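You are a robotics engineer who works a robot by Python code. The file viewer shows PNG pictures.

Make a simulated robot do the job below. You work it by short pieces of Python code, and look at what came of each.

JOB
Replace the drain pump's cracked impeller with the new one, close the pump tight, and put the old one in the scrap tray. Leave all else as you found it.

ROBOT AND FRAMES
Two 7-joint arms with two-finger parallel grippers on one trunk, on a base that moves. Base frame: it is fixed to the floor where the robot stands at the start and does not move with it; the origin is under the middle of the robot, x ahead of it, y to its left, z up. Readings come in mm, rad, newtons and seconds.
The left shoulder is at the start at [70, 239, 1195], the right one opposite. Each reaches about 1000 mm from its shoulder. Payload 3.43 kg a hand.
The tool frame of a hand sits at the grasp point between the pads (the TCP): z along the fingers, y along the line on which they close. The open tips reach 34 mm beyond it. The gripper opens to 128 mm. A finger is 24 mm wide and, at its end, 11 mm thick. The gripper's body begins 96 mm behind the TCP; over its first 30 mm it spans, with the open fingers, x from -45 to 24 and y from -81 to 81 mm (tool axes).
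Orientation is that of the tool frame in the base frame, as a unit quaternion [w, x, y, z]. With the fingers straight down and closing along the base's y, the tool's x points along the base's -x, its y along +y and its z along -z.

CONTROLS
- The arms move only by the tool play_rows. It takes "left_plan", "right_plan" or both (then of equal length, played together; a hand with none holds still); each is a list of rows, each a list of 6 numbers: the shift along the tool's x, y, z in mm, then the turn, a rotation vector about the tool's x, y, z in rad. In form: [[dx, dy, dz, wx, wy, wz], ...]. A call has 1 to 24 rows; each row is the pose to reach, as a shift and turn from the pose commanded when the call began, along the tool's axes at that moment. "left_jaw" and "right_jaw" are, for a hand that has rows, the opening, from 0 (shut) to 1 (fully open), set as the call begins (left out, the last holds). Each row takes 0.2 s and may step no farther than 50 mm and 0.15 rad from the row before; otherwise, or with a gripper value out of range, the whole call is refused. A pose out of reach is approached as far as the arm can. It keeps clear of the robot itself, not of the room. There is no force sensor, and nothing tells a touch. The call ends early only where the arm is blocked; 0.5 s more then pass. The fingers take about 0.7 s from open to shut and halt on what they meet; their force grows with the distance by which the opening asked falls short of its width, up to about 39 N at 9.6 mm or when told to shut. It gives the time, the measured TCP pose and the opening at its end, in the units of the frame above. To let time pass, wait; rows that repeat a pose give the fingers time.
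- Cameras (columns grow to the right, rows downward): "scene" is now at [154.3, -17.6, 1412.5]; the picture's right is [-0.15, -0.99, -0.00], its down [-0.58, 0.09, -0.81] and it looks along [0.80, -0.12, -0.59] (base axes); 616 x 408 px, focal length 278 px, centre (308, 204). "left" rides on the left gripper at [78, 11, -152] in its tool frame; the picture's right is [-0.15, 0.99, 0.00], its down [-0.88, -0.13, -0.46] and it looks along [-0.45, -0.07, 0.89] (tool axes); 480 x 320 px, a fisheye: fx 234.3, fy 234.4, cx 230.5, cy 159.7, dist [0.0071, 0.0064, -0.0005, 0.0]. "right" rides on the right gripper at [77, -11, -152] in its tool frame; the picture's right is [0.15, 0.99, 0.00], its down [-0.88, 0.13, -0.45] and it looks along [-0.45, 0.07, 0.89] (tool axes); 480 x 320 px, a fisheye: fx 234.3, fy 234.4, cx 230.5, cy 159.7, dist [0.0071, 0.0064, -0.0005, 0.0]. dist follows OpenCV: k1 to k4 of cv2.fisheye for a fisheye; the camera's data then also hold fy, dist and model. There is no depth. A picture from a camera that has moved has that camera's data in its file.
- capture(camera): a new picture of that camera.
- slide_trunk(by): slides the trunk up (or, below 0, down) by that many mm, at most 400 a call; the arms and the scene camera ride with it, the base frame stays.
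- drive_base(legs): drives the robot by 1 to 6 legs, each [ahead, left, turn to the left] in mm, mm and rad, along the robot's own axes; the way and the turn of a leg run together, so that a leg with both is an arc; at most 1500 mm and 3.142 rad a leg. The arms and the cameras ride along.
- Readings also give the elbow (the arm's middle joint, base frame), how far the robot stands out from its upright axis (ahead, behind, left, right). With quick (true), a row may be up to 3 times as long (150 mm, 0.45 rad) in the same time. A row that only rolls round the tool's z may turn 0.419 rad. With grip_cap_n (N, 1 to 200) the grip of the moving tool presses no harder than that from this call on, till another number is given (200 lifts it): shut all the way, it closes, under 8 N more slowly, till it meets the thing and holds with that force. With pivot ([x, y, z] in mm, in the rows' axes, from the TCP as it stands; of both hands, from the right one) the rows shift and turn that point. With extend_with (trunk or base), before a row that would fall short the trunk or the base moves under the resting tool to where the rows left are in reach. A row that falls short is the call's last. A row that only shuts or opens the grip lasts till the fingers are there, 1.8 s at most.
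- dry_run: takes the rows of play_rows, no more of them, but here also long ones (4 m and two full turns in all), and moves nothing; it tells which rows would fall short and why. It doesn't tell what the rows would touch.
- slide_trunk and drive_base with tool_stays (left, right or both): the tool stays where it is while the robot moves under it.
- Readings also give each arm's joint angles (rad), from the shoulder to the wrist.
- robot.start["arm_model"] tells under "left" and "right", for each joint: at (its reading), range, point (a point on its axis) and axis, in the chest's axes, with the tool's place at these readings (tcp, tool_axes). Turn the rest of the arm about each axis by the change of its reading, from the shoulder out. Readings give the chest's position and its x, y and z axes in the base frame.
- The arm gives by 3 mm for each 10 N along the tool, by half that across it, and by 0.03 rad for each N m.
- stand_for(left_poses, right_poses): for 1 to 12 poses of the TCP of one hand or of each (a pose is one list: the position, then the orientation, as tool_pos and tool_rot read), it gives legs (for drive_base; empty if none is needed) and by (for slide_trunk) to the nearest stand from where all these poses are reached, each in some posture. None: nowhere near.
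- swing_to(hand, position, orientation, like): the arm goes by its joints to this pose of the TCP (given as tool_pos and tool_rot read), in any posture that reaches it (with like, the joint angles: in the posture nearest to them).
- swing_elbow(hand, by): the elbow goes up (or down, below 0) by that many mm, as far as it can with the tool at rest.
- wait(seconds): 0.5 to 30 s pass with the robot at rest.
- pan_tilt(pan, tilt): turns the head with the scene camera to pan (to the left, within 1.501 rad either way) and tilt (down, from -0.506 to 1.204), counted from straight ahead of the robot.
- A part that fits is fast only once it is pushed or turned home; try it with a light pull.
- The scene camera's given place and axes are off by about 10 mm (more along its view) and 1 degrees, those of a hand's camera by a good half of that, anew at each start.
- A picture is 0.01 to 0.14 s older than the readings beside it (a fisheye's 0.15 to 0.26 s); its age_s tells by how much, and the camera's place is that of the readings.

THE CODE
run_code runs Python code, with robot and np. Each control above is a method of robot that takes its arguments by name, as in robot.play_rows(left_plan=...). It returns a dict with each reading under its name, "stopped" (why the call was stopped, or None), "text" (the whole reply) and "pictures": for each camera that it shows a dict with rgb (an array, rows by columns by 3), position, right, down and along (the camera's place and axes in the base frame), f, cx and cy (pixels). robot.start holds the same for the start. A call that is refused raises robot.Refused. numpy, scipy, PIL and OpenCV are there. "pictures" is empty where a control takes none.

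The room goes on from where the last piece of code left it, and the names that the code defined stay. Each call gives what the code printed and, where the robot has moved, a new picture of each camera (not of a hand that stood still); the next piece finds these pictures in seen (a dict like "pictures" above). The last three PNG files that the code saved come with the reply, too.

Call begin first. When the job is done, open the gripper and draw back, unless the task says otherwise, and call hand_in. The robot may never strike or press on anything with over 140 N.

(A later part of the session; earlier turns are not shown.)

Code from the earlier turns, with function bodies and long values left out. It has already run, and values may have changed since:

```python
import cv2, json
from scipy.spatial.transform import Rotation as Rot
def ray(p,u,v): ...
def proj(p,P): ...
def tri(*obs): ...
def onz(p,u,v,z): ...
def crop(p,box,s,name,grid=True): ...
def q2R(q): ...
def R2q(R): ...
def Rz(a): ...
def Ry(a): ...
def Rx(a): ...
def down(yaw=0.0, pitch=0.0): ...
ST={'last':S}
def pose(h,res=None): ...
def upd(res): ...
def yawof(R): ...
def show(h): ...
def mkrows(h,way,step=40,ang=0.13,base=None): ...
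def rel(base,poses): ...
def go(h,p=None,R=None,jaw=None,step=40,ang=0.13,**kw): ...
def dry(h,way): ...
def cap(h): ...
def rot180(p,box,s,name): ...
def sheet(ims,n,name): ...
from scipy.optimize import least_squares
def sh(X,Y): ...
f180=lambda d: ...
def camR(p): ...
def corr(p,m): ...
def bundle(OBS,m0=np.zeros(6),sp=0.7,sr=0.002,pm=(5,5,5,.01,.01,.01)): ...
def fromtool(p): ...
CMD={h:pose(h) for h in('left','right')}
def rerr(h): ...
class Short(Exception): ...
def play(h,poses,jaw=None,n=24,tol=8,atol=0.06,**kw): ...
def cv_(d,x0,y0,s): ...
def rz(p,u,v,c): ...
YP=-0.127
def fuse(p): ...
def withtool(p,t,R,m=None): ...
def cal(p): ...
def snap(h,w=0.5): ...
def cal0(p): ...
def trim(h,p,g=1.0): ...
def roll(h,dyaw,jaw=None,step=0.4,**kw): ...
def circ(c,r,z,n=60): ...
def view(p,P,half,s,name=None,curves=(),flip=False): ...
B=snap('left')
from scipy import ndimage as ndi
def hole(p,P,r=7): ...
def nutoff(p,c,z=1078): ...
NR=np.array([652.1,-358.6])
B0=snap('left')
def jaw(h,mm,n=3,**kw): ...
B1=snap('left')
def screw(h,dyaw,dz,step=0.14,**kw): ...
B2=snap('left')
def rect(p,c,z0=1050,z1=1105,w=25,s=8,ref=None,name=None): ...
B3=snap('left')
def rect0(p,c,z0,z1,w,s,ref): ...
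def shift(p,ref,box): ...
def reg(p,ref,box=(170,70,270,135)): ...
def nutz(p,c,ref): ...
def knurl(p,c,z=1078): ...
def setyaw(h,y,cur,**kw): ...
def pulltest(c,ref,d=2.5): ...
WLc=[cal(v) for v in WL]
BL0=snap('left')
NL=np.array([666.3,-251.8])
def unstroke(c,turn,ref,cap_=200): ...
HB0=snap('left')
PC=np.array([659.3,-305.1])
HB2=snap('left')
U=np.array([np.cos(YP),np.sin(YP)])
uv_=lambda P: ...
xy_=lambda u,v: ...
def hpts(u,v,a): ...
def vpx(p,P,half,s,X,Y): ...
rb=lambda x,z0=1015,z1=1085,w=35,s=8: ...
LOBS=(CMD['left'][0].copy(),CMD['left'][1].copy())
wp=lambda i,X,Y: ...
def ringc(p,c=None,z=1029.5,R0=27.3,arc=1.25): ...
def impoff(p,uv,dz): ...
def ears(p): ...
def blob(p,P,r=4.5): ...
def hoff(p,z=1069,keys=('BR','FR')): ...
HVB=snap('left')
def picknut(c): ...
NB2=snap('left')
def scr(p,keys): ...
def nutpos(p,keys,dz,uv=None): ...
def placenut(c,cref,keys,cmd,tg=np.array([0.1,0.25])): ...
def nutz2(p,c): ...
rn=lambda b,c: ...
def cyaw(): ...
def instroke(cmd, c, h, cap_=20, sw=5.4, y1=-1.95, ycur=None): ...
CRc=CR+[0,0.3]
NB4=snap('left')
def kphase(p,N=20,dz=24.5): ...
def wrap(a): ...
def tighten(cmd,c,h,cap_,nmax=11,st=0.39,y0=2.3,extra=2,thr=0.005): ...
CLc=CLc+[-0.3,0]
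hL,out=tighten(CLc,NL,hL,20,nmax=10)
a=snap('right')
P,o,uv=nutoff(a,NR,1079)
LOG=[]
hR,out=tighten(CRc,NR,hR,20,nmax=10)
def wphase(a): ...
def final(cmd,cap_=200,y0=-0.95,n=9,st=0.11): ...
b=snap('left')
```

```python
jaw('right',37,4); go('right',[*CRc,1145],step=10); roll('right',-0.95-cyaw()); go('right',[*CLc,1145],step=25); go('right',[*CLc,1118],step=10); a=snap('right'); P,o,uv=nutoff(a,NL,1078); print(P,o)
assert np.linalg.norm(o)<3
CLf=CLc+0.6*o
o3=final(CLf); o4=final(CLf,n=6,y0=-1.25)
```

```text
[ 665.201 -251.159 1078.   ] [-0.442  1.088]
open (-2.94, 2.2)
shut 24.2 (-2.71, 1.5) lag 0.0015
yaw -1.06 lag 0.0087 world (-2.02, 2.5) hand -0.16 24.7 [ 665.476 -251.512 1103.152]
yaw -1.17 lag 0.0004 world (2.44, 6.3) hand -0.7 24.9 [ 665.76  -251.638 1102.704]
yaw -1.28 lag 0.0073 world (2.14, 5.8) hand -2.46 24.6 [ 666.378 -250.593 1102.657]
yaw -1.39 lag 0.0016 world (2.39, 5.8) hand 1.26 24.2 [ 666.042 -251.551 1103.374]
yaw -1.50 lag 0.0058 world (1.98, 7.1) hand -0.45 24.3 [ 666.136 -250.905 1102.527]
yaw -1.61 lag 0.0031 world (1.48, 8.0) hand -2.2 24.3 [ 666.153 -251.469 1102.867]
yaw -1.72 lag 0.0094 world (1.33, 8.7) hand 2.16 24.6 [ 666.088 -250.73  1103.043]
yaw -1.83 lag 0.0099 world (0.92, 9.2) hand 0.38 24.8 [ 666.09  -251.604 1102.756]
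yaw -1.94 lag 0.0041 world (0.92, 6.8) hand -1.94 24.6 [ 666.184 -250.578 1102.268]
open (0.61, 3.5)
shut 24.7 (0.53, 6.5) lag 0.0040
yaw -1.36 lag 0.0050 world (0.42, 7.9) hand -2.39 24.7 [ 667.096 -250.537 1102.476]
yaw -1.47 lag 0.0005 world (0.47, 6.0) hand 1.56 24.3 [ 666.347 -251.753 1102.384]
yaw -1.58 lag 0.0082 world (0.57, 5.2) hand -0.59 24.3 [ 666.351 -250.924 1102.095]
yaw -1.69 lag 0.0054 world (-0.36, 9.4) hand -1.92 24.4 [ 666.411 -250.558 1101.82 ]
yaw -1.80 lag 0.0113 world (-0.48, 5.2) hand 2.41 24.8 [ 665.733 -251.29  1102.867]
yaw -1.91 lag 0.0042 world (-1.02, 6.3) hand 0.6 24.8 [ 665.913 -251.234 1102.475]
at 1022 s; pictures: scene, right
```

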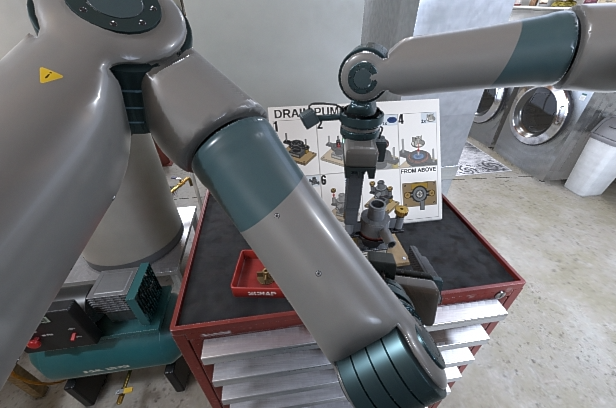

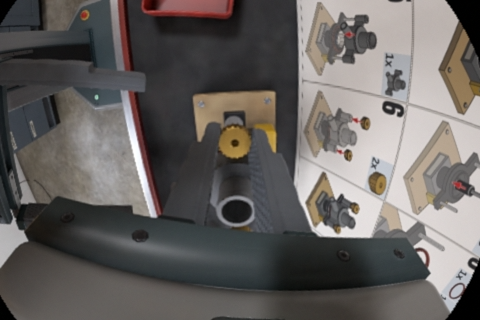

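```python
def longstroke(cmd,y0=1.0):
    jaw('right',37,3); go('right',[*cmd,1103.5]); roll('right',y0-cyaw()); go('right',[*cmd,1102.3],step=6); jaw('right',0,8,grip_cap_n=200)
    screw('right',-1.5-y0,0,step=0.07); L_=[]
    for i in range(4):
        a=snap('right'); L_.append((wphase(a),round(float(wrap(yawof(a['T'][1])-cyaw())),4)))
        screw('right',-0.11,0,step=0.06)
    print(L_)
longstroke(CLf); longstroke(CLf); o5=final(CLf,n=7,y0=-1.15)
```

```text
[((-2.83, 7.4), 0.0063), ((3.06, 8.4), 0.0035), ((2.92, 4.2), 0.009), ((2.66, 8.7), 0.009)]
[((0.58, 7.7), 0.0041), ((-0.02, 8.8), 0.0053), ((-0.09, 6.6), 0.0059), ((-0.39, 5.4), 0.0009)]
open (0.23, 3.6)
shut 24.9 (0.31, 6.7) lag -0.0033
yaw -1.26 lag 0.0008 world (-0.47, 7.2) hand 0.42 24.3 [ 665.969 -250.532 1102.878]
yaw -1.37 lag 0.0055 world (-0.22, 7.6) hand -1.94 24.3 [ 665.448 -250.608 1102.244]
yaw -1.48 lag 0.0124 world (-0.63, 5.1) hand 2.69 24.7 [ 666.099 -250.869 1102.561]
yaw -1.59 lag 0.0058 world (-1.14, 7.6) hand 0.87 24.6 [ 665.61  -251.189 1102.897]
yaw -1.70 lag 0.0080 world (-1.48, 5.5) hand -0.94 24.9 [ 665.935 -252.183 1103.053]
yaw -1.81 lag 0.0068 world (-1.55, 7.9) hand -3.1 24.7 [ 666.199 -251.726 1102.789]
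yaw -1.92 lag 0.0037 world (-1.52, 6.9) hand 0.89 24.0 [ 665.648 -251.272 1102.66 ]
at 1077 s; pictures: scene
```

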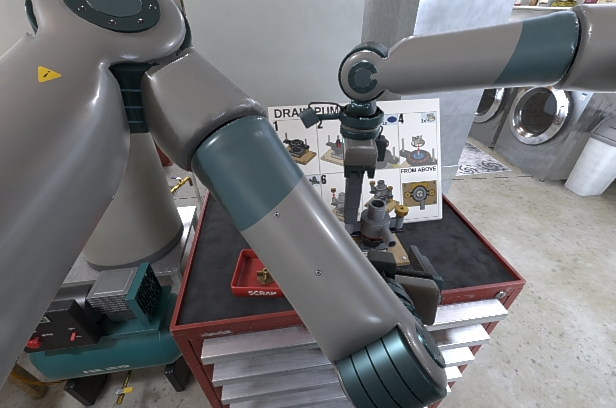

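```python
jaw('right',37,4); go('right',[*CLf,1150],step=10); roll('right',YP-cyaw()); go('right',[560,-500,1200],step=30)
F0=snap('left'); print('now R',nutz2(F0,NR),'L',nutz2(F0,NL)); Bs=cal(b_ if False else B['raw']) 
print('start R',nutz2(B,NR),'L',nutz2(B,NL))
for nm,box in [('nutL',(254,132,280,152)),('nutR',(178,143,202,161)),('earL',(246,112,274,134)),('inlet',(210,144,244,172)),('baseL',(240,94,272,108)),('baseR',(172,110,196,122)),('motor',(200,75,240,108))]:
    print(nm,shift(F0,B,box))
sheet([rect(x,PC,z0=1005,z1=1105,w=72,s=6,ref=reg(x,B0,(150,30,280,100))) for x in (B,F0)],2,'a.png')
```

```text
now R (1077.8, 1061.7) L (1077.1, 1061.5)
start R (1077.2, 1061.4) L (1078.0, 1061.9)
nutL [ 0.199 -1.884]
nutR [-0.061 -1.228]
earL [ 0.022 -0.804]
inlet [ 0.269 -1.054]
baseL [-0.202 -1.734]
baseR [ 0.066 -1.408]
motor [ 0.009 -1.493]
at 1084 s; pictures: scene, right, a.png
```

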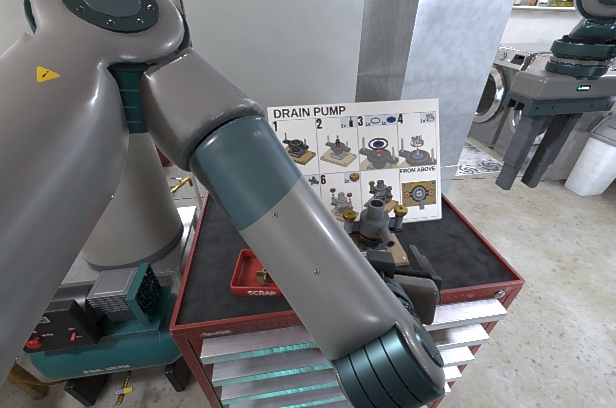

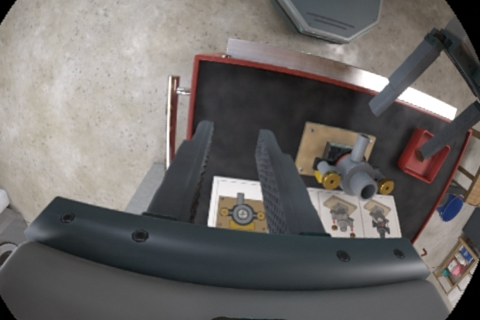

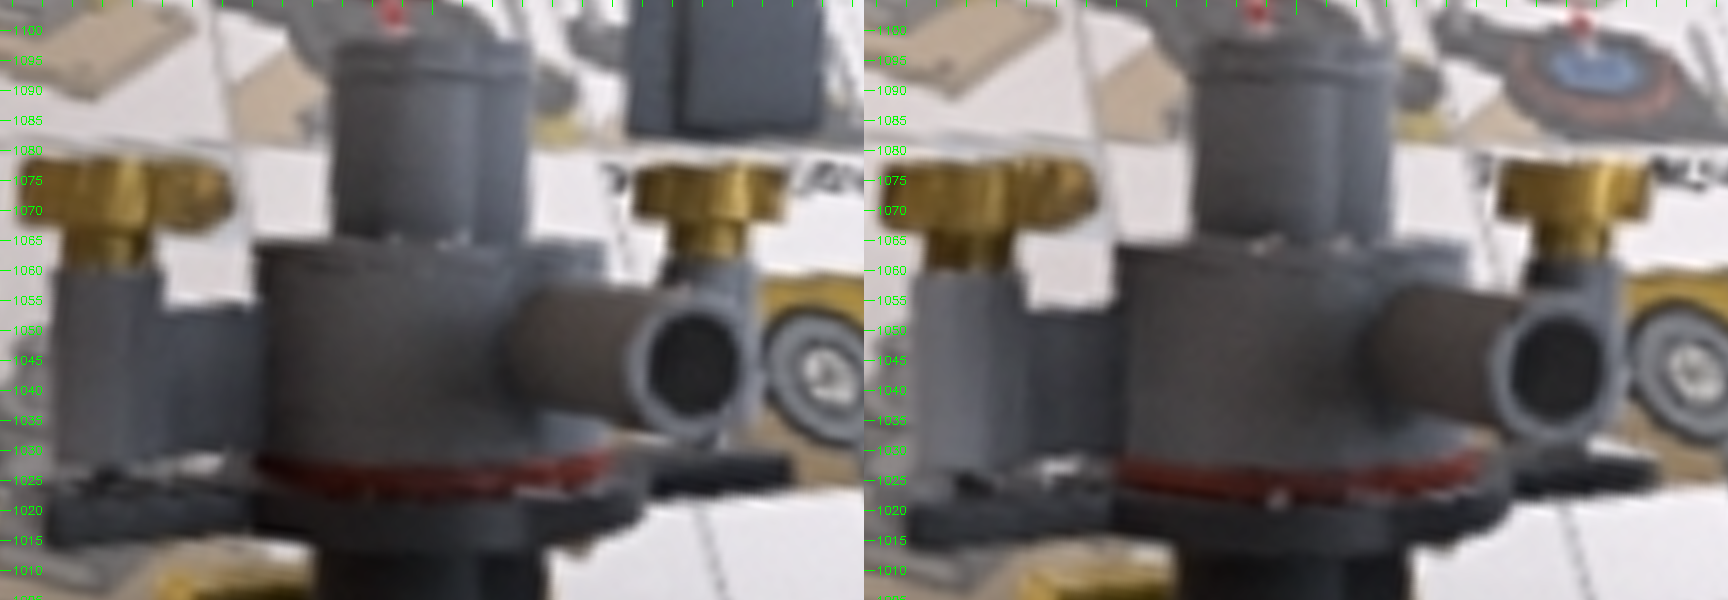

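```python
go('left',[548,-240,1150],step=20); 
t6,R6=WLc[6]['T']; go('left',[590,-265,1152],down(-0.5,1.4),step=20); go('left',t6,R6,step=15); F1=snap('left'); show('left'); print(F1['T'][0]-t6,Rot.from_matrix(F1['T'][1]@R6.T).as_rotvec())
for nm,box in [('nutL',(258,38,296,62)),('nutR',(152,61,184,82)),('inlet',(195,62,244,93)),('ring',(166,0,240,16)),('cardL',(258,74,345,120)),('cardR',(150,86,200,118))]:
    print(nm,shift(F1,WLc[6],box))
sheet([crop(x,(130,0,320,110),9,None) for x in (WLc[6],F1)],1,'a.png')
```

```text
left t 1088.1 pos [ 617.5 -282.  1149.7] yaw -0.535 z [ 0.871 -0.477 -0.121] gap 127.7 err [-1.267  0.462 -0.141] q [2.117, -0.197, -2.023, 2.199, -2.697, 1.67, -0.805]
[-1.085  0.437 -0.606] [ 0.002 -0.002 -0.004]
nutL [-0.593 -1.37 ]
nutR [ 0.324 -0.533]
inlet [ 0.19  -0.895]
ring [-0.067 -0.475]
cardL [-0.038 -1.003]
cardR [ 0.458 -0.539]
at 1088 s; pictures: scene, left, a.png
```

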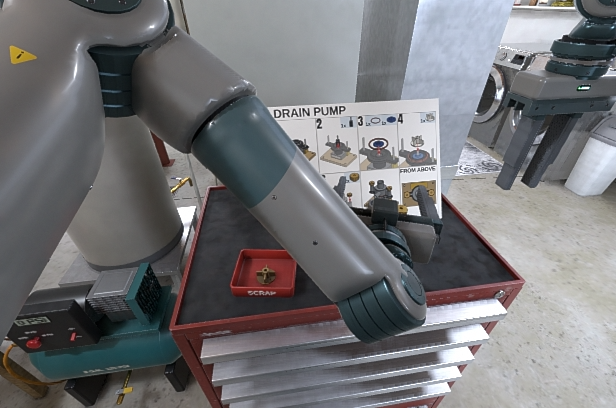

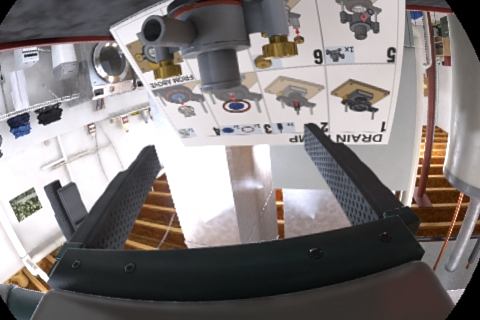

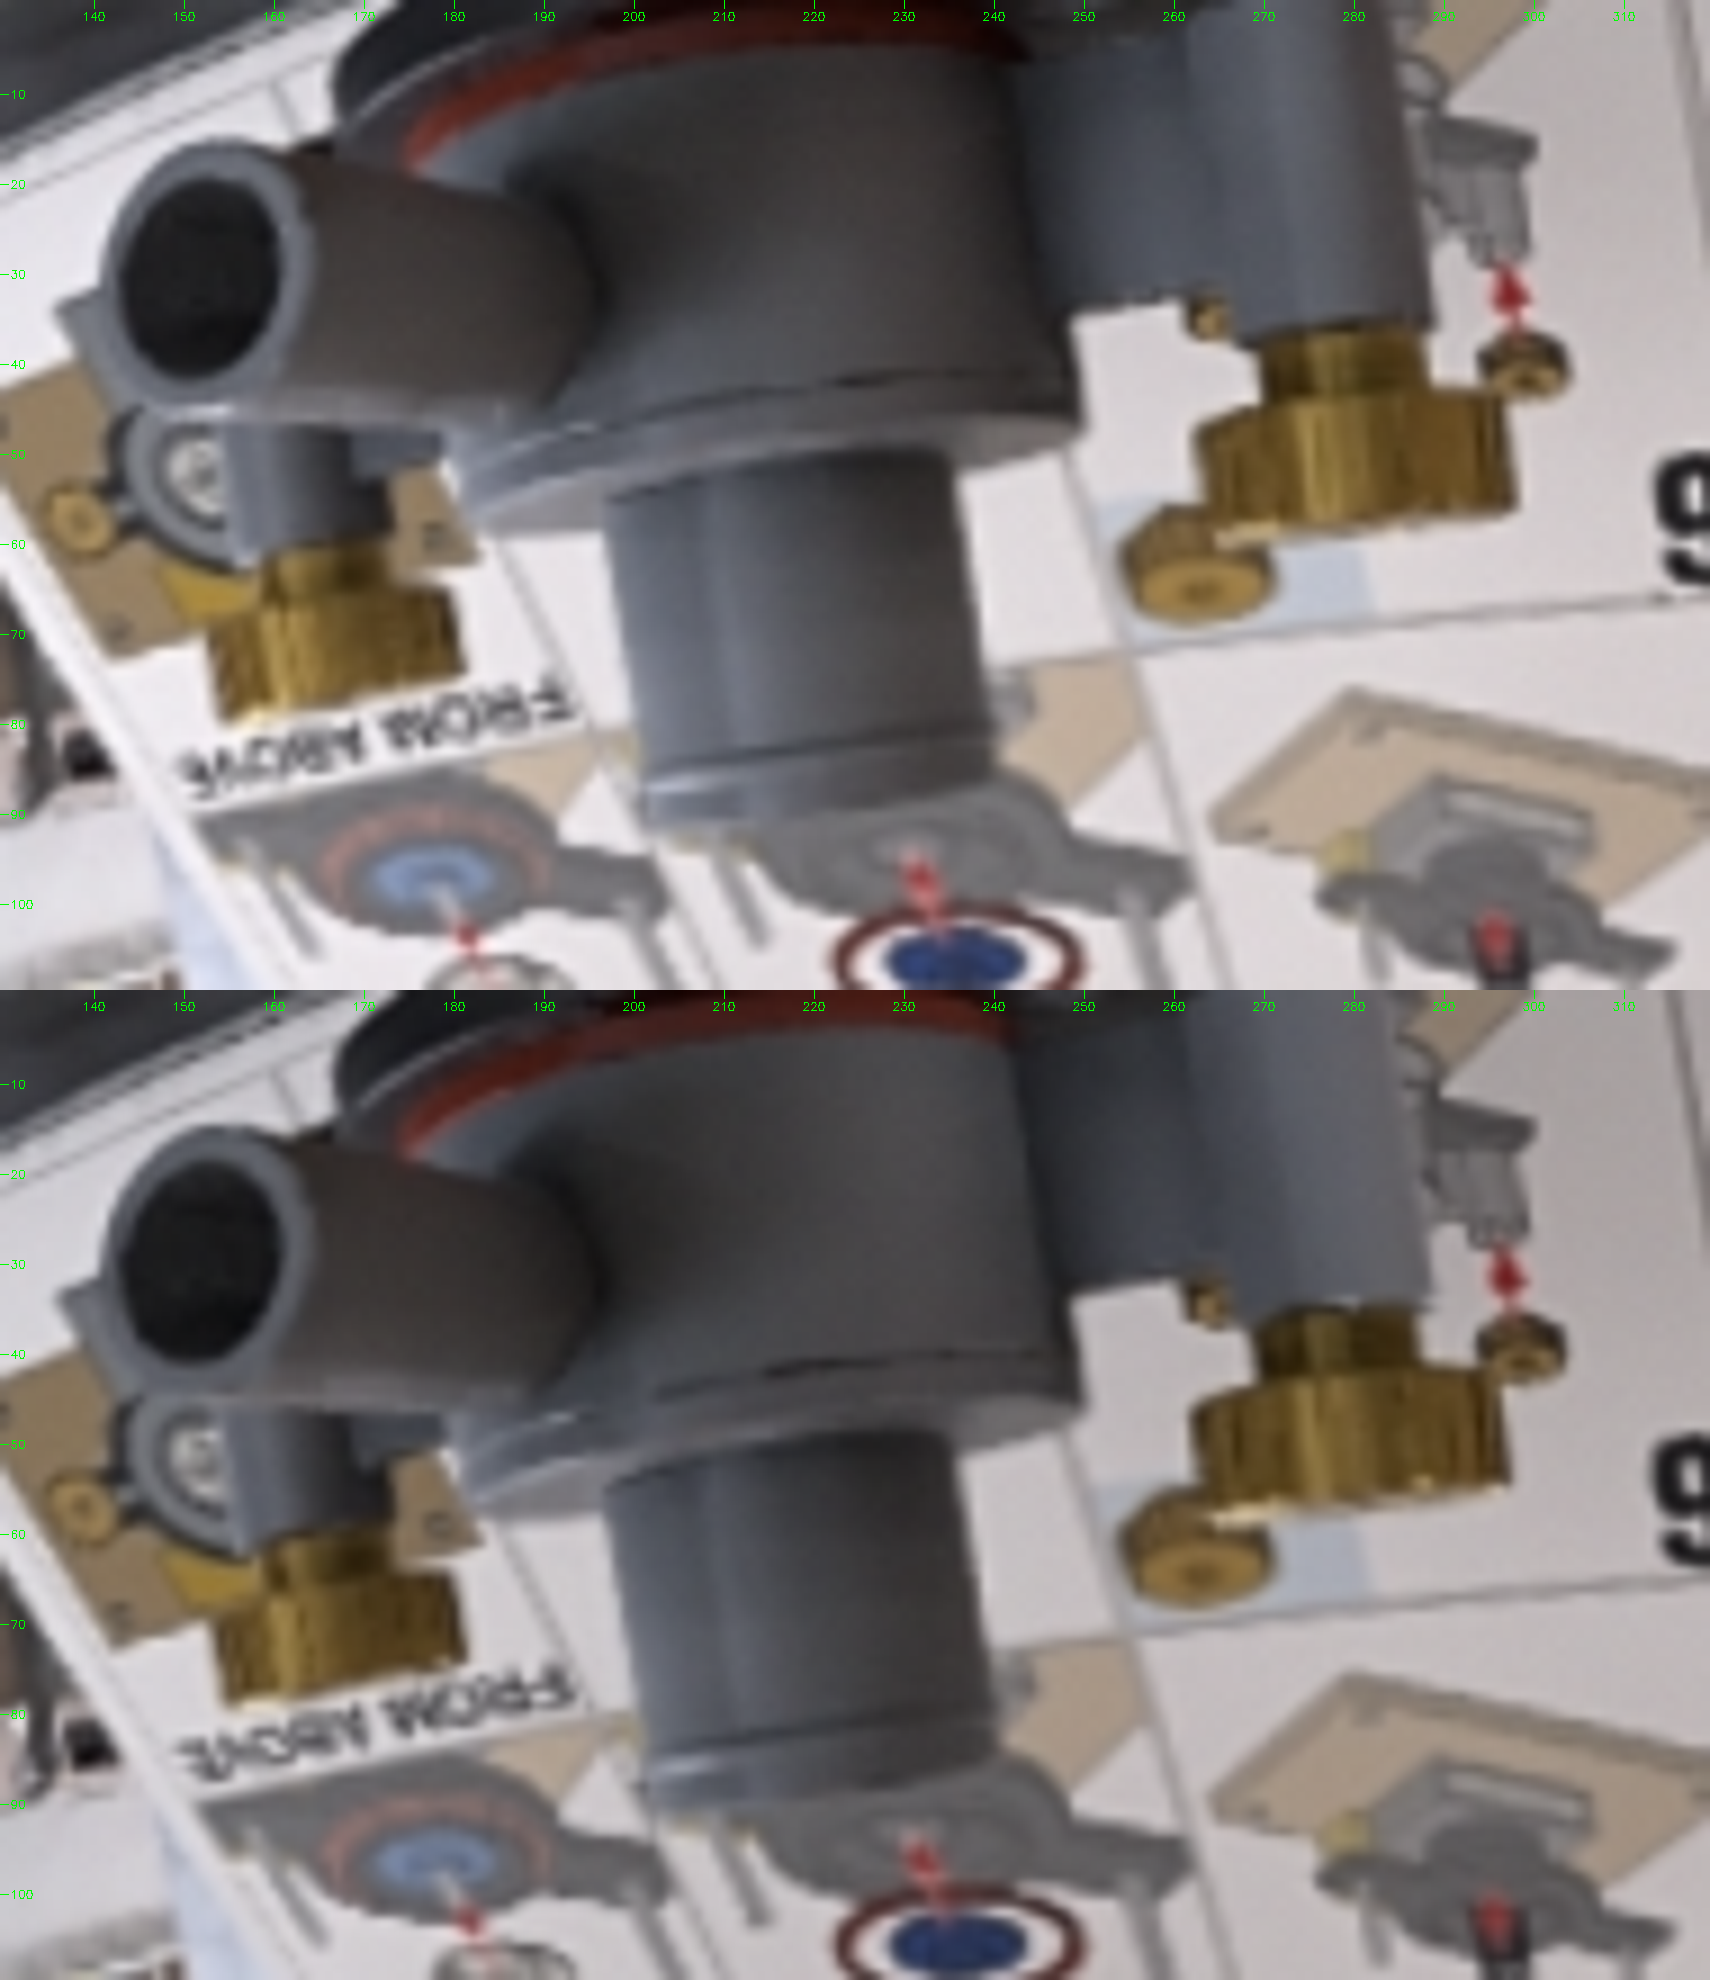

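```python
go('left',[560,-245,1152],down(-0.46,1.3),step=20); go('left',[548,-240,1140],LOBS[1],step=20); go('left',LOBS[0],LOBS[1],step=20); G0=snap('left')
go('right',[*CLf,1150],step=30); roll('right',-1.9-cyaw()); go('right',[*CLf,1118],step=10); a=snap('right'); P,o,uv=nutoff(a,NL,1077.7); print(P,o)
assert np.linalg.norm(o)<3
CLf=CLf+0.6*o; go('right',[*CLf,1102.3],step=5); a=snap('right'); print('open',wphase(a))
g=jaw('right',0,8,grip_cap_n=200); a=snap('right'); print('shut',g,wphase(a),kphase(a),'lag %.4f'%wrap(yawof(a['T'][1])-cyaw()))
for st in [0.03,0.03,0.05,0.11,0.11,0.11,0.2,0.2]:
    screw('right',st,0,step=0.05); a=snap('right'); print('yaw %.2f lag %.4f'%(cyaw(),wrap(yawof(a['T'][1])-cyaw())),'world',wphase(a),'hand',kphase(a)[0],ST['last']['right_finger_gap'])
for st in [0.8,0.8,0.8,0.5,0.5]:
    screw('right',st,st/6.28,step=0.1); a=snap('right'); print('yaw %.2f lag %.4f'%(cyaw(),wrap(yawof(a['T'][1])-cyaw())),'hand',kphase(a),ST['last']['right_finger_gap'])
BACK=cyaw()+1.9; print('backed off',BACK)
jaw('right',37,4); go('right',[*CLf,1150],step=10); roll('right',YP-cyaw()); go('right',[560,-500,1200],step=30); G1=snap('left')
BOX=[('nutL',(254,138,280,150)),('nutR',(178,147,202,159)),('earL',(244,124,274,135)),('inlet',(210,143,244,170)),('baseL',(240,92,272,106)),('baseR',(172,108,196,120)),('motor',(200,75,240,106))]
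def cmpv(x,y): print(' '.join('%s %s'%(nm,shift(x,y,b).round(2)) for nm,b in BOX))
cmpv(G1,G0)
```

```text
[ 666.138 -251.084 1077.7  ] [ 0.468 -0.486]
open (-2.09, 9.5)
shut 24.2 (-1.6, 8.1) (1.32, 8.1) lag 0.0012
yaw -1.87 lag -0.0113 world (-1.26, 9.2) hand 1.33 24.2
yaw -1.84 lag -0.0104 world (-1.0, 6.6) hand 1.69 24.2
yaw -1.79 lag -0.0085 world (-0.86, 7.7) hand 2.59 24.3
yaw -1.68 lag -0.0094 world (-0.3, 7.5) hand -2.07 24.6
yaw -1.57 lag -0.0073 world (0.63, 10.0) hand -0.76 25.0
yaw -1.46 lag -0.0033 world (0.8, 7.0) hand 1.35 24.6
yaw -1.26 lag -0.0104 world (1.55, 4.5) hand -1.83 24.1
yaw -1.06 lag -0.0068 world (0.9, 1.1) hand 2.9 24.5
yaw -0.26 lag 0.0007 hand (-1.98, 3.2) 24.2
yaw 0.54 lag -0.0078 hand (0.86, 3.1) 24.5
yaw 1.34 lag -0.0048 hand (2.75, 6.0) 24.6
yaw 1.84 lag -0.0038 hand (-3.01, 5.7) 24.5
yaw 2.34 lag -0.0087 hand (-1.73, 2.9) 24.3
backed off 4.24
nutL [ 0.14 -0.37] nutR [ 0.18 -0.11] earL [0.42 0.03] inlet [ 0.27 -0.22] baseL [ 0.1  -0.15] baseR [ 0.24 -0.1 ] motor [ 0.25 -0.12]
at 1132 s; pictures: scene, left
```

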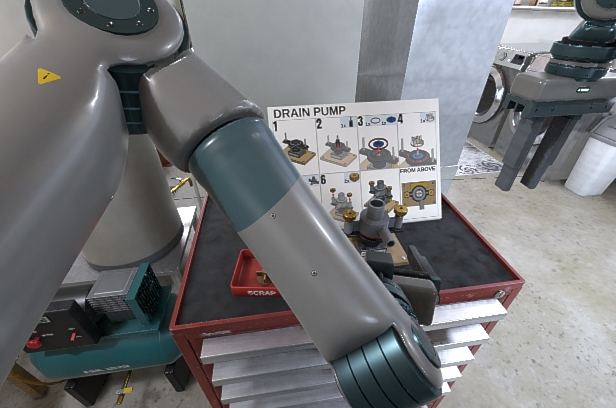

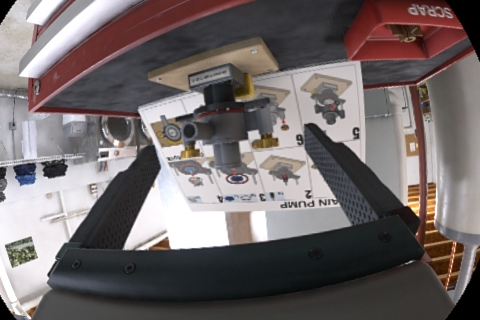

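```python
def gray(p): 
    g=cv2.GaussianBlur(p['rgb'].astype(np.float32).mean(2),(0,0),0.7); return g
cBL=np.array([764,-118.2,964.6])
cardpts=[tri((WLc[5],130+773/6-.5,887/6-.5),(WLc[6],130+933/7-.5,440/7-.5))[0]]
cardT=tri((WLc[6],130+1181/7-.5,283/7-.5),(WLc[5],130+926/6-.5,741/6-.5))[0]
nU=np.r_[U,0]; d=cardpts[0]-cBL; sl=(d@nU)/d[2]; print('card slope',sl,cardpts,cardT,((cardT-cBL)@nU)/(cardT-cBL)[2])
ncard=nU-np.array([0,0,sl])
def oncard(p,u,v):
    o,d=ray(p,u,v); return o+d*((cBL-o)@ncard)/(d@ncard)
def atdist(p,u,v,P):
    o,d=ray(p,u,v); return o+d*((np.asarray(P)-o)@d)
def relpose(ref,cur,patches):
    Ps=[];uv=[]
    for (u,v,hw,hh,P) in patches:
        try: s=shift(cur,ref,(u-hw,v-hh,u+hw,v+hh))
        except Exception as e: continue
        Ps.append(P);uv.append(np.array([u,v])+s)
    Ps=np.array(Ps);uv=np.array(uv)
    f=lambda m:np.r_[(proj(corr(ref,m),Ps)-uv).ravel()/0.08,m[:3]/2]
    s=least_squares(f,np.zeros(6),loss='soft_l1',x_scale=[1,1,1,.002,.002,.002]); r=s.fun[:-3]*0.08
    print('n',len(Ps),'med res',np.median(abs(r)).round(3),s.x[:3],s.x[3:]*1000); q=corr(ref,s.x); q['rgb']=cur['rgb']; return q
def edges(p,c,xs,lo,hi):
    im,z,x=rect0(p,c,lo,hi,16,20,p); g=im[...,2][:,(x>xs[0])&(x<xs[1])].mean(1); dg=np.abs(np.gradient(ndi.gaussian_filter1d(g,4))); w=np.clip(dg-0.5*dg.max(),0,None); return round(float((w*z).sum()/w.sum()),2)
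r6=WLc[6]
pat=[(u,v,9,9,oncard(r6,u,v)) for u,v in [(178,97),(186,112),(232,100),(236,112),(296,98),(294,130),(279,128),(240,131),(318,57),(334,55),(298,38),(350,22),(355,95),(365,58),(139,57),(215,128),(330,138),(372,130)]]
pat+=[(u,v,12,12,atdist(r6,u,v,r6['position']+2500*ray(r6,u,v)[1])) for u,v in [(100,105),(35,120),(108,62),(430,60),(70,135),(285,200),(175,195),(425,150)]]
pat+=[(172,9,7,7,atdist(r6,172,9,[*PC,1025]))]
q1=relpose(r6,F1,pat)
for nm,p in (('start',r6),('tight',q1)):
    print(nm,'Ltop',edges(p,NL,(-11,-2),1075,1081),'Lunder',edges(p,NL,(9,12),1065.5,1071),'Rtop',edges(p,NR,(-10,4),1075,1080.5),'webL',edges(p,NL,(16,22) if 0 else (13,16),1052,1058))
rB=B
patB=[(u,v,9,8,oncard(rB,u,v)) for u,v in [(172,133),(235,179),(283,127),(282,175),(300,143),(325,115),(330,172),(232,199),(283,195),(340,140),(267,198)]]
patB+=[(u,v,9,7,onz(rB,u,v,970)) for u,v in [(258,46),(153,78),(272,68),(205,60)]]+[(u,v,10,8,atdist(rB,u,v,[*PC,1000])) for u,v in [(195,82),(226,75),(245,88),(208,100)]]
patB+=[(u,v,12,12,atdist(rB,u,v,rB['position']+2500*ray(rB,u,v)[1])) for u,v in [(50,172),(25,178),(85,165),(395,140),(22,250),(115,130)]]
for nm,p in (('start',rB),('tight',relpose(rB,F0,patB)),('G0',relpose(rB,G0,patB)),('eased',relpose(rB,G1,patB))):
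    print(nm,'Ltop',edges(p,NL,(-11,4),1075,1081),'Lunder',edges(p,NL,(-12.5,-10),1065,1071),'Rtop',edges(p,NR,(-9,3),1075,1080),'Runder',edges(p,NR,(-12,-9.5),1065,1071),'webL',edges(p,NL,(12,16),1052,1058))
```

```text
card slope 0.5675209438217477 [array([ 800.824, -319.063, 1073.791])] [ 794.391 -262.809 1049.799] 0.5688072647364883
n 25 med res 0.056 [ 0.303  0.847 -1.361] [-2.077 -2.458  2.564]
start Ltop 1078.95 Lunder 1067.77 Rtop 1079.08 webL 1057.03
tight Ltop 1078.61 Lunder 1067.38 Rtop 1079.12 webL 1056.52
n 23 med res 0.082 [-0.353  2.525  0.777] [ 1.831  1.112 -1.254]
n 22 med res 0.042 [1.035 0.575 0.553] [-2.16  -3.349 -2.998]
n 23 med res 0.074 [0.765 0.737 0.96 ] [-2.004 -3.302 -2.529]
start Ltop 1078.23 Lunder 1067.56 Rtop 1077.95 Runder 1067.66 webL 1055.41
tight Ltop 1078.09 Lunder 1067.07 Rtop 1078.49 Runder 1067.61 webL 1055.28
G0 Ltop 1078.01 Lunder 1067.44 Rtop 1078.16 Runder 1067.88 webL 1054.77
eased Ltop 1078.01 Lunder 1067.54 Rtop 1078.08 Runder 1067.84 webL 1055.02
at 1132 s; pictures: none, as the robot has not moved
```

```python
go('right',[*CLf,1150],step=30); roll('right',-1.9-cyaw()); go('right',[*CLf,1118],step=10); a=snap('right'); P,o,uv=nutoff(a,NL,1077.7); print(P,o)
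assert np.linalg.norm(o)<3
def ease(cmd):
    jaw('right',37,3); go('right',[*cmd,max(1103.5,CMD['right'][0][2])]); roll('right',-1.9-cyaw()); go('right',[*cmd,1102.3],step=5)
    g=jaw('right',0,8,grip_cap_n=200); a=snap('right'); print('shut',g,wphase(a),kphase(a))
    for st in [0.11,0.11,0.11,0.11,0.5,0.5,0.5,0.5,0.8,0.11,0.11,0.11,0.11]:
        screw('right',st,st/20,step=0.08); a=snap('right'); print('yaw %.2f lag %.4f'%(cyaw(),wrap(yawof(a['T'][1])-cyaw())),'world',wphase(a),'hand',kphase(a)[0],ST['last']['right_finger_gap'])
ease(CLf)
```

```text
[ 666.449 -251.815 1077.7  ] [-0.33   0.903]
shut 24.3 (3.01, 9.4) (3.0, 9.4)
yaw -1.79 lag -0.0040 world (-2.1, 6.7) hand -2.37 24.1
yaw -1.68 lag -0.0069 world (0.23, 8.4) hand -2.55 24.2
yaw -1.57 lag -0.0055 world (2.53, 7.3) hand -2.62 24.2
yaw -1.46 lag -0.0044 world (-1.68, 7.7) hand -2.48 24.2
yaw -0.96 lag -0.0033 world (-3.1, 1.6) hand 2.68 24.2
yaw -0.46 lag -0.0007 world (-0.05, 4.0) hand -2.88 24.1
yaw 0.04 lag -0.0034 world (2.77, 1.1) hand -2.04 24.1
yaw 0.54 lag -0.0010 world (0.57, 3.6) hand -2.36 24.2
yaw 1.34 lag 0.0028 world (-2.34, 5.5) hand -2.22 24.1
yaw 1.45 lag -0.0046 world (-0.26, 5.4) hand -2.25 24.1
yaw 1.56 lag -0.0028 world (1.96, 5.9) hand -2.23 24.1
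yaw 1.67 lag 0.0027 world (-2.13, 4.9) hand -2.12 24.1
yaw 1.78 lag -0.0049 world (-0.13, 4.4) hand -2.07 24.1
at 1167 s; pictures: scene, right
```

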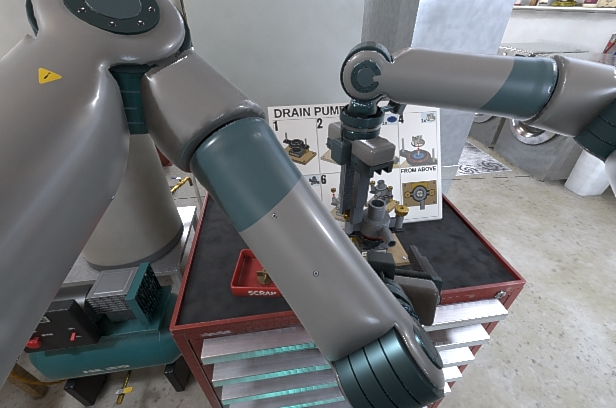

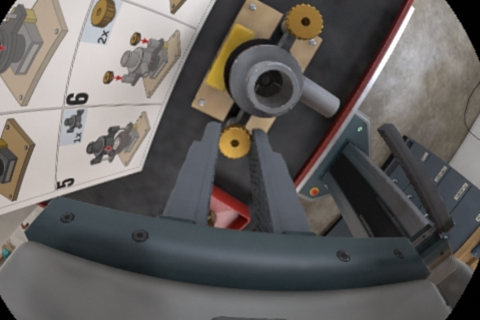

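```python
jaw('right',37,4); go('right',[*CLf,1150],step=10); roll('right',YP-cyaw()); go('right',[560,-500,1200],step=30); G2=snap('left')
def heights(p):
    p=relpose(rB,p,patB); print('Ltop',edges(p,NL,(-11,4),1075,1081),'Lunder',edges(p,NL,(-12.5,-10),1065,1071),'Rtop',edges(p,NR,(-9,3),1075,1080),'Runder',edges(p,NR,(-12,-9.5),1065,1071),'webL',edges(p,NL,(12,16),1052,1058))
heights(G2); cmpv(G2,G0)
go('right',[*CRc,1150],step=30); roll('right',-0.95-cyaw()); go('right',[*CRc,1118],step=10); a=snap('right'); P,o,uv=nutoff(a,NR,1078); print(P,o)
assert np.linalg.norm(o)<3
CRf=CRc+0.6*o
o6=final(CRf,n=6,y0=-1.25)
```

```text
n 23 med res 0.055 [0.762 0.74  0.937] [-1.984 -3.297 -2.515]
Ltop 1078.24 Lunder 1067.65 Rtop 1078.07 Runder 1067.66 webL 1055.14
nutL [ 0.2  -0.13] nutR [ 0.14 -0.24] earL [0.4  0.01] inlet [ 0.41 -0.25] baseL [ 0.14 -0.17] baseR [ 0.27 -0.11] motor [ 0.22 -0.14]
[ 652.277 -357.868 1078.   ] [1.167 1.006]
open (-2.66, 8.5)
shut 24.6 (-2.37, 6.0) lag -0.0004
yaw -1.36 lag 0.0044 world (-2.38, 7.5) hand 0.4 24.2 [ 652.552 -358.487 1102.633]
yaw -1.47 lag 0.0153 world (-2.69, 6.8) hand -1.27 24.2 [ 652.532 -359.183 1102.291]
yaw -1.58 lag 0.0094 world (-2.61, 8.1) hand 2.61 24.7 [ 652.292 -359.484 1102.491]
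yaw -1.69 lag 0.0094 world (-2.6, 8.7) hand 0.4 24.7 [ 652.374 -358.367 1102.522]
yaw -1.80 lag 0.0061 world (-2.38, 8.3) hand -2.08 24.7 [ 652.682 -358.404 1102.035]
yaw -1.91 lag 0.0072 world (-2.9, 7.6) hand 2.54 24.4 [ 652.535 -356.703 1102.113]
at 1193 s; pictures: scene, right
```

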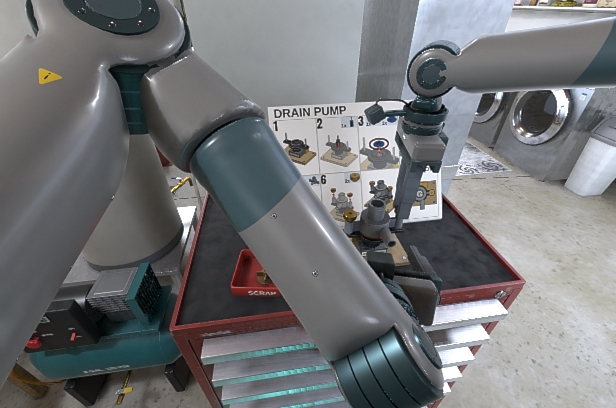

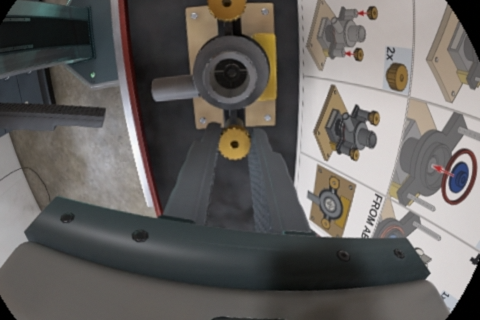

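```python
jaw('right',37,4); go('right',[*CRf,1150],step=10); go('right',[*CLf,1150],step=30); roll('right',-1.9-cyaw()); go('right',[*CLf,1118],step=10); a=snap('right'); P,o,uv=nutoff(a,NL,1078); print(P,o)
assert np.linalg.norm(o)<3
CLf=CLf+0.4*o
go('right',[*CLf,1102.5],step=5); g=jaw('right',0,8,grip_cap_n=30); a=snap('right'); print('shut',g,kphase(a))
screw('right',3.5,0.55,step=0.1); a=snap('right'); print('eased',kphase(a),ST['last']['right_finger_gap'],'lag %.4f'%wrap(yawof(a['T'][1])-cyaw()))
jaw('right',37,4); go('right',[*CLf,1150],step=10); roll('right',YP-cyaw()); go('right',[560,-500,1200],step=30); G3=snap('left'); heights(G3); cmpv(G3,G0)
sheet([rect(x,PC,z0=1005,z1=1105,w=72,s=6,ref=reg(x,B0,(150,30,280,100))) for x in (G0,G3)],2,'a.png')
```

```text
[ 665.981 -251.391 1078.   ] [0.138 0.015]
shut 24.5 (-0.87, 6.2)
eased (-0.9, 3.5) 24.5 lag 0.0022
n 23 med res 0.055 [0.751 0.868 0.924] [-1.766 -3.26  -2.695]
Ltop 1078.77 Lunder 1067.86 Rtop 1078.13 Runder 1067.71 webL 1055.54
nutL [0.16 0.18] nutR [ 0.15 -0.24] earL [0.3  0.16] inlet [ 0.24 -0.15] baseL [ 0.14 -0.15] baseR [ 0.23 -0.14] motor [ 0.26 -0.19]
at 1219 s; pictures: scene, right, a.png
```

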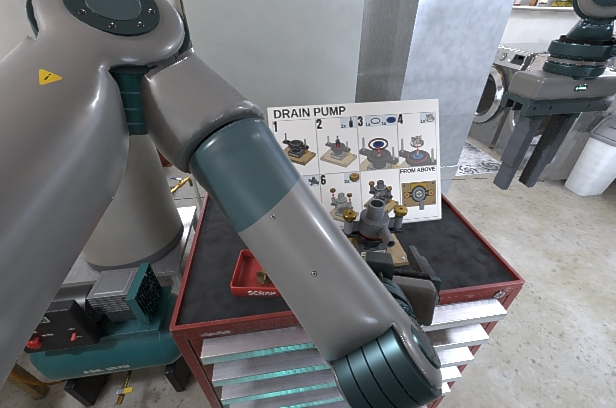

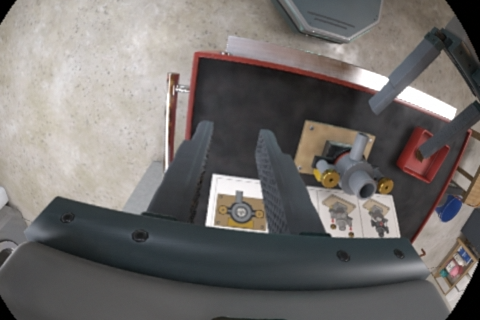

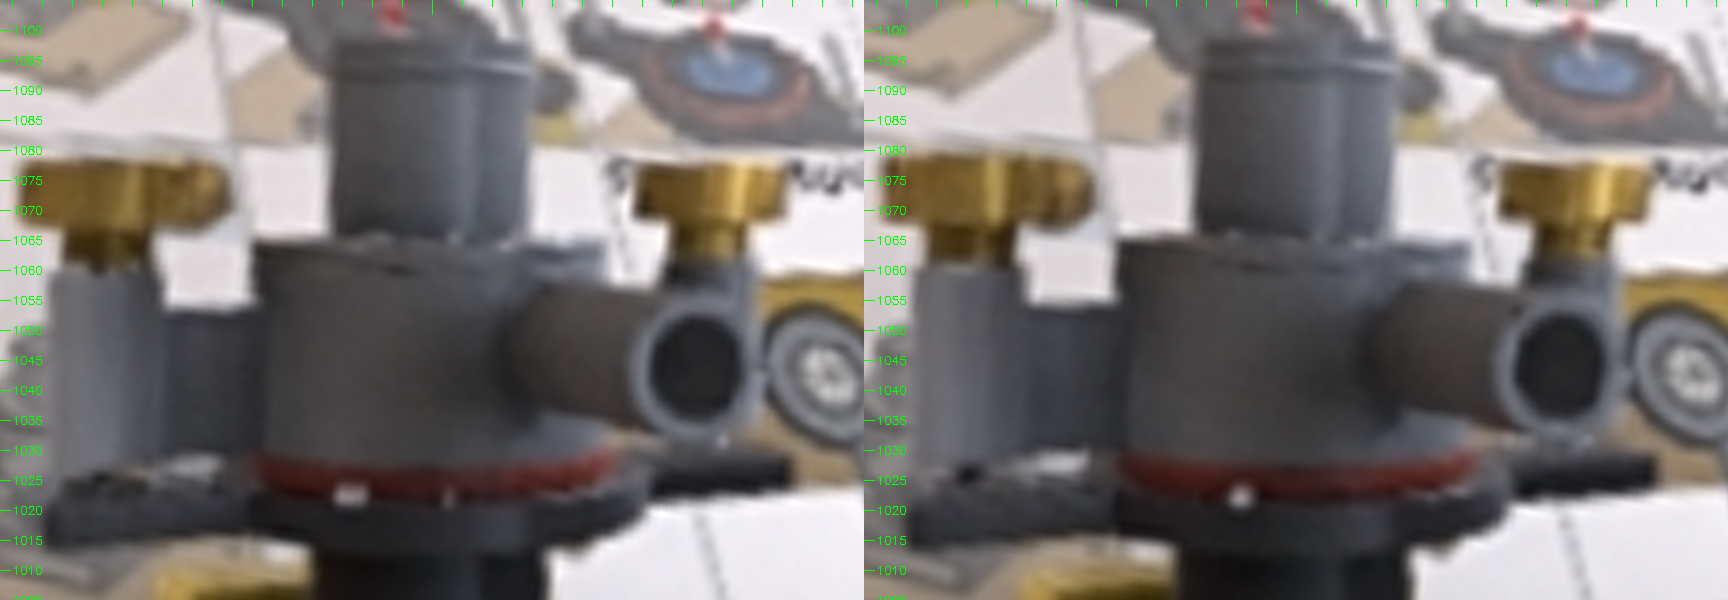

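```python
go('right',[*CRf,1150],step=30); roll('right',-1.25-cyaw()); go('right',[*CRf,1118],step=10); a=snap('right'); P,o,uv=nutoff(a,NR,1078); print(P,o)
assert np.linalg.norm(o)<3
CRf=CRf+0.4*o
o7=final(CRf,n=6,y0=-1.25)
def rep():
    a=snap('right'); print('yaw %.2f lag %.4f'%(cyaw(),wrap(yawof(a['T'][1])-cyaw())),'world',wphase(a),'hand',kphase(a)[0],ST['last']['right_finger_gap'],a['T'][0][2].round(1)); return a
for st in (0.03,0.03,0.05,0.11,0.11,0.11):
    screw('right',st,0,step=0.05); rep()
```

```text
[ 652.487 -359.042 1078.   ] [-0.274 -0.424]
open (-2.94, 7.4)
shut 24.7 (-2.24, 6.4) lag 0.0037
yaw -1.36 lag 0.0095 world (-2.33, 7.4) hand 0.45 24.4 [ 652.749 -359.473 1102.245]
yaw -1.47 lag 0.0178 world (-2.53, 6.7) hand -1.38 24.4 [ 651.761 -359.444 1102.364]
yaw -1.58 lag 0.0143 world (-2.45, 10.2) hand 2.55 24.5 [ 651.877 -359.464 1102.055]
yaw -1.69 lag 0.0076 world (-2.48, 7.5) hand 0.25 24.7 [ 652.336 -359.248 1102.063]
yaw -1.80 lag 0.0030 world (-2.57, 7.3) hand -1.95 24.4 [ 651.786 -359.982 1102.021]
yaw -1.91 lag 0.0055 world (-2.83, 11.0) hand 2.44 24.4 [ 651.396 -359.42  1102.83 ]
yaw -1.88 lag 0.0023 world (-2.3, 11.3) hand 2.44 24.4 1102.1
yaw -1.85 lag -0.0026 world (-1.77, 11.0) hand 2.42 24.4 1101.6
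yaw -1.80 lag -0.0025 world (-0.94, 10.8) hand 2.59 24.4 1101.9
yaw -1.69 lag -0.0042 world (1.26, 10.5) hand 2.56 24.4 1102.3
yaw -1.58 lag -0.0025 world (-2.61, 8.2) hand 2.38 24.4 1102.6
yaw -1.47 lag -0.0043 world (-0.38, 8.3) hand 2.31 24.4 1102.5
at 1245 s; pictures: scene, right
```

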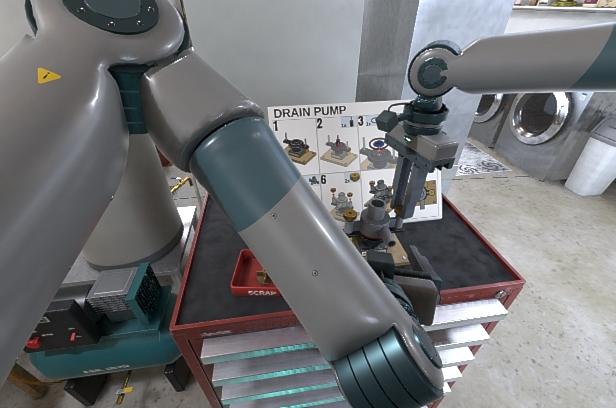

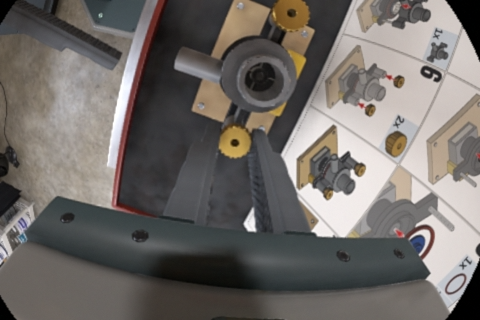

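```python
for st in (0.2,0.15,0.09):
    screw('right',-st,0,step=0.05); rep()
o8=final(CRf,n=6,y0=-1.25)
jaw('right',37,4); go('right',[*CRf,1150],step=10); go('right',[*CLf,1150],step=30); roll('right',2.2-cyaw()); go('right',[*CLf,1118],step=10); a=snap('right'); P,o,uv=nutoff(a,NL,1078.5); print(P,o)
assert np.linalg.norm(o)<3
CLf=CLf+0.4*o
go('right',[*CLf,1102.6],step=5); g=jaw('right',0,8,grip_cap_n=25); rep()
for st in [0.4,0.4,0.8,0.8,0.6,0.22,0.22,0.11,0.11,0.11,0.11,0.11,0.11]:
    screw('right',-st,-st/6.28,step=0.06); rep()
```

```text
yaw -1.67 lag 0.0035 world (1.85, 9.8) hand 2.52 24.4 1102.5
yaw -1.82 lag 0.0011 world (-1.25, 11.4) hand 2.57 24.4 1102.5
yaw -1.91 lag 0.0055 world (-2.85, 10.4) hand 2.46 24.4 1101.5
open (-2.88, 8.0)
shut 24.7 (-2.34, 3.3) lag -0.0017
yaw -1.36 lag 0.0042 world (-2.65, 7.8) hand 0.67 24.3 [ 652.381 -359.271 1103.219]
yaw -1.47 lag 0.0159 world (-2.91, 7.1) hand -1.04 24.3 [ 652.697 -359.128 1102.733]
yaw -1.58 lag 0.0092 world (-2.81, 7.1) hand 2.81 24.7 [ 652.159 -357.561 1102.72 ]
yaw -1.69 lag 0.0093 world (-2.94, 8.0) hand 0.74 24.8 [ 651.896 -357.8   1102.736]
yaw -1.80 lag 0.0059 world (-2.46, 9.0) hand -2.01 24.5 [ 652.427 -357.929 1102.466]
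yaw -1.91 lag 0.0112 world (-2.7, 8.7) hand 2.42 24.3 [ 652.38  -357.927 1102.761]
[ 666.079 -251.647 1078.5  ] [-0.324  0.924]
yaw 2.20 lag -0.0011 world (1.65, 3.1) hand -1.65 24.5 1102.2
yaw 1.80 lag 0.0042 world (0.05, 4.2) hand -1.67 24.5 1101.9
yaw 1.40 lag 0.0054 world (-1.4, 5.1) hand -1.91 24.5 1102.0
yaw 0.60 lag -0.0041 world (1.5, 1.7) hand -2.15 24.7 1101.1
yaw -0.20 lag 0.0027 world (-0.67, 2.9) hand 3.01 24.5 1101.8
yaw -0.80 lag 0.0018 world (1.86, 0.1) hand 1.03 24.5 1101.4
yaw -1.02 lag 0.0041 world (3.0, 2.3) hand 1.81 24.5 1101.4
yaw -1.24 lag 0.0049 world (-2.33, 8.1) hand 2.76 24.5 1101.4
yaw -1.35 lag -0.0000 world (1.64, 7.9) hand 2.77 24.5 1101.3
yaw -1.46 lag 0.0041 world (-0.48, 9.2) hand 2.78 24.5 1101.8
yaw -1.57 lag 0.0026 world (-2.59, 9.2) hand 2.66 24.5 1101.1
yaw -1.68 lag 0.0036 world (1.46, 9.0) hand 2.71 24.5 1101.8
yaw -1.79 lag 0.0002 world (-0.5, 8.7) hand 2.4 24.5 1101.2
yaw -1.90 lag 0.0003 world (-2.7, 9.1) hand 2.4 24.5 1101.8
at 1303 s; pictures: scene, right
```

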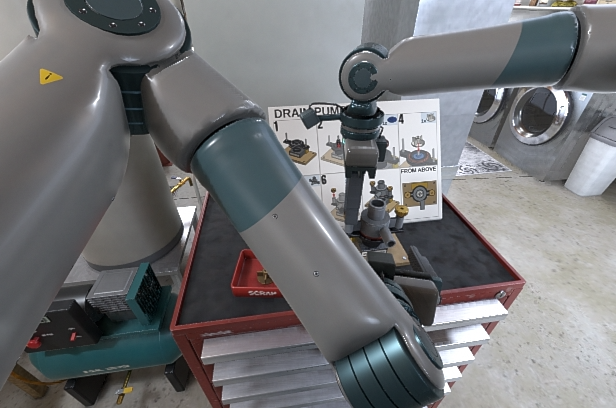

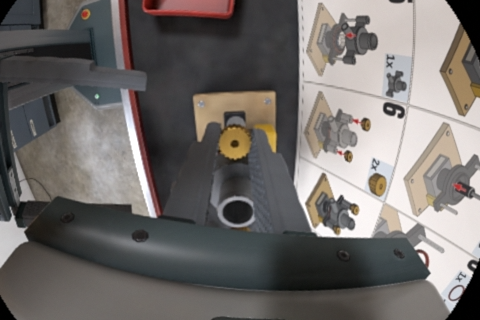

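```python
import io,contextlib
def edge2(p,c,xs,lo,hi):
    im,z,x=rect0(p,c,lo,hi,35,20,p); g=im[...,2][:,(x>xs[0])&(x<xs[1])].mean(1)
    a,b=g[:10].mean(),g[-10:].mean(); f=np.clip((g-b)/(a-b),0,1); return round(float(hi-f.sum()/20),2)
def hh(nm,p):
    with contextlib.redirect_stdout(io.StringIO()): p=relpose(rB,p,patB)
    print('%-9s'%nm,'Ltop',edge2(p,NL,(-11,0),1075,1081.5),'Lund',edge2(p,NL,(-12.5,-10),1064.5,1071),'Rtop',edge2(p,NR,(-9,3),1075,1080.3),'Rund',edge2(p,NR,(-12,-9.5),1064.5,1071),'webL',edge2(p,NL,(11,17),1051.5,1058.5),'bodyL',edge2(p,PC,(-28,-22),1062,1069),'bodyR',edge2(p,PC,(21,27),1062,1069))
for nm,p in [('start',B),('start0',B0),('start1',B1),('R.25',B2),('R.75',B3),('Roff',BL0),('bothoff',HB0),('gripped',HB2),('replaced',HVB),('NB2',NB2),('NB4',NB4),('F0',F0),('G0',G0),('G1',G1),('G2',G2),('G3',G3)]: hh(nm,p)
```

```text
start     Ltop 1078.54 Lund 1067.6 Rtop 1077.9 Rund 1067.57 webL 1055.34 bodyL 1065.07 bodyR 1064.85
start0    Ltop 1078.56 Lund 1067.61 Rtop 1077.15 Rund 1067.59 webL 1055.27 bodyL 1065.05 bodyR 1064.99
start1    Ltop 1078.51 Lund 1067.65 Rtop 1076.88 Rund 1067.5 webL 1055.09 bodyL 1065.02 bodyR 1065.11
R.25      Ltop 1078.42 Lund 1067.69 Rtop 1078.01 Rund 1067.91 webL 1055.25 bodyL 1065.1 bodyR 1064.85
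R.75      Ltop 1078.43 Lund 1067.72 Rtop 1078.46 Rund 1068.33 webL 1055.17 bodyL 1065.18 bodyR 1065.15
Roff      Ltop 1078.48 Lund 1067.68 Rtop 1077.57 Rund 1065.07 webL 1055.36 bodyL 1065.62 bodyR 1066.34
bothoff   Ltop 1078.87 Lund 1068.29 Rtop 1077.42 Rund 1069.95 webL 1055.58 bodyL 1065.35 bodyR 1065.01
gripped   Ltop 1078.79 Lund 1068.48 Rtop 1077.49 Rund 1069.93 webL 1055.57 bodyL 1065.44 bodyR 1065.23
replaced  Ltop 1080.1 Lund 1067.71 Rtop 1078.92 Rund 1070.48 webL 1055.76 bodyL 1065.61 bodyR 1065.11
NB2       Ltop 1080.1 Lund 1067.38 Rtop 1075.45 Rund 1069.91 webL 1055.75 bodyL 1065.68 bodyR 1065.83
NB4       Ltop 1076.25 Lund 1068.96 Rtop 1078.62 Rund 1068.5 webL 1055.73 bodyL 1065.63 bodyR 1065.15
F0        Ltop 1077.66 Lund 1067.04 Rtop 1078.27 Rund 1067.84 webL 1055.27 bodyL 1064.73 bodyR 1065.15
G0        Ltop 1077.91 Lund 1067.45 Rtop 1077.94 Rund 1067.86 webL 1054.96 bodyL 1065.08 bodyR 1064.78
G1        Ltop 1077.8 Lund 1067.45 Rtop 1077.83 Rund 1067.79 webL 1055.25 bodyL 1065.0 bodyR 1064.46
G2        Ltop 1078.28 Lund 1067.6 Rtop 1077.8 Rund 1067.63 webL 1055.36 bodyL 1065.09 bodyR 1064.53
G3        Ltop 1078.88 Lund 1068.12 Rtop 1077.86 Rund 1067.68 webL 1055.7 bodyL 1065.47 bodyR 1064.62
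at 1303 s; pictures: none, as the robot has not moved
```

```python
def outstroke(cmd,h,cap_=25,sw=5.3,y0=-1.9,regrip=True):
    z=1102.5+max(h,0)
    if regrip:
        jaw('right',37,3); y=cyaw()
        if y<-2.6: y+=2*np.pi
        go('right',[*cmd,max(z+1,CMD['right'][0][2])]); roll('right',y0-y); go('right',[*cmd,z],step=6); jaw('right',0,7,grip_cap_n=cap_)
    g=ST['last']['right_finger_gap']
    screw('right',sw,sw/2/np.pi); h+=sw/2/np.pi
    b1=snap('left'); p=CMD['right'][0].copy(); go('right',p+[0,0,2.0],step=1); b2=snap('left'); go('right',p,step=1)
    z1,z2=nutz2(b1,NL),nutz2(b2,NL); print('h %.2f'%h,g,ST['last']['right_finger_gap'],z1,z2); LOG.append((b1,b2)); return h,z2[0]-z1[0]
LOG=[]; hL=0.0
for i in range(6):
    hL,d=outstroke(CLf,hL,cap_=25 if i<3 else 18)
    if d>1.0: break
sheet([rn(x,NL) for l_ in LOG[-2:] for x in l_],4,'a.png')
```

```text
h 0.84 24.6 24.6 (1078.2, 1062.5) (1078.2, 1062.7)
h 1.69 24.6 24.6 (1079.5, 1063.5) (1079.4, 1063.4)
h 2.53 24.5 24.5 (1080.3, 1064.1) (1080.3, 1064.4)
h 3.37 25.2 24.7 (1080.9, 1065.1) (1081.0, 1065.2)
h 4.22 25.1 24.9 (1082.2, 1066.3) (1084.1, 1068.1)
at 1392 s; pictures: scene, right, a.png
```

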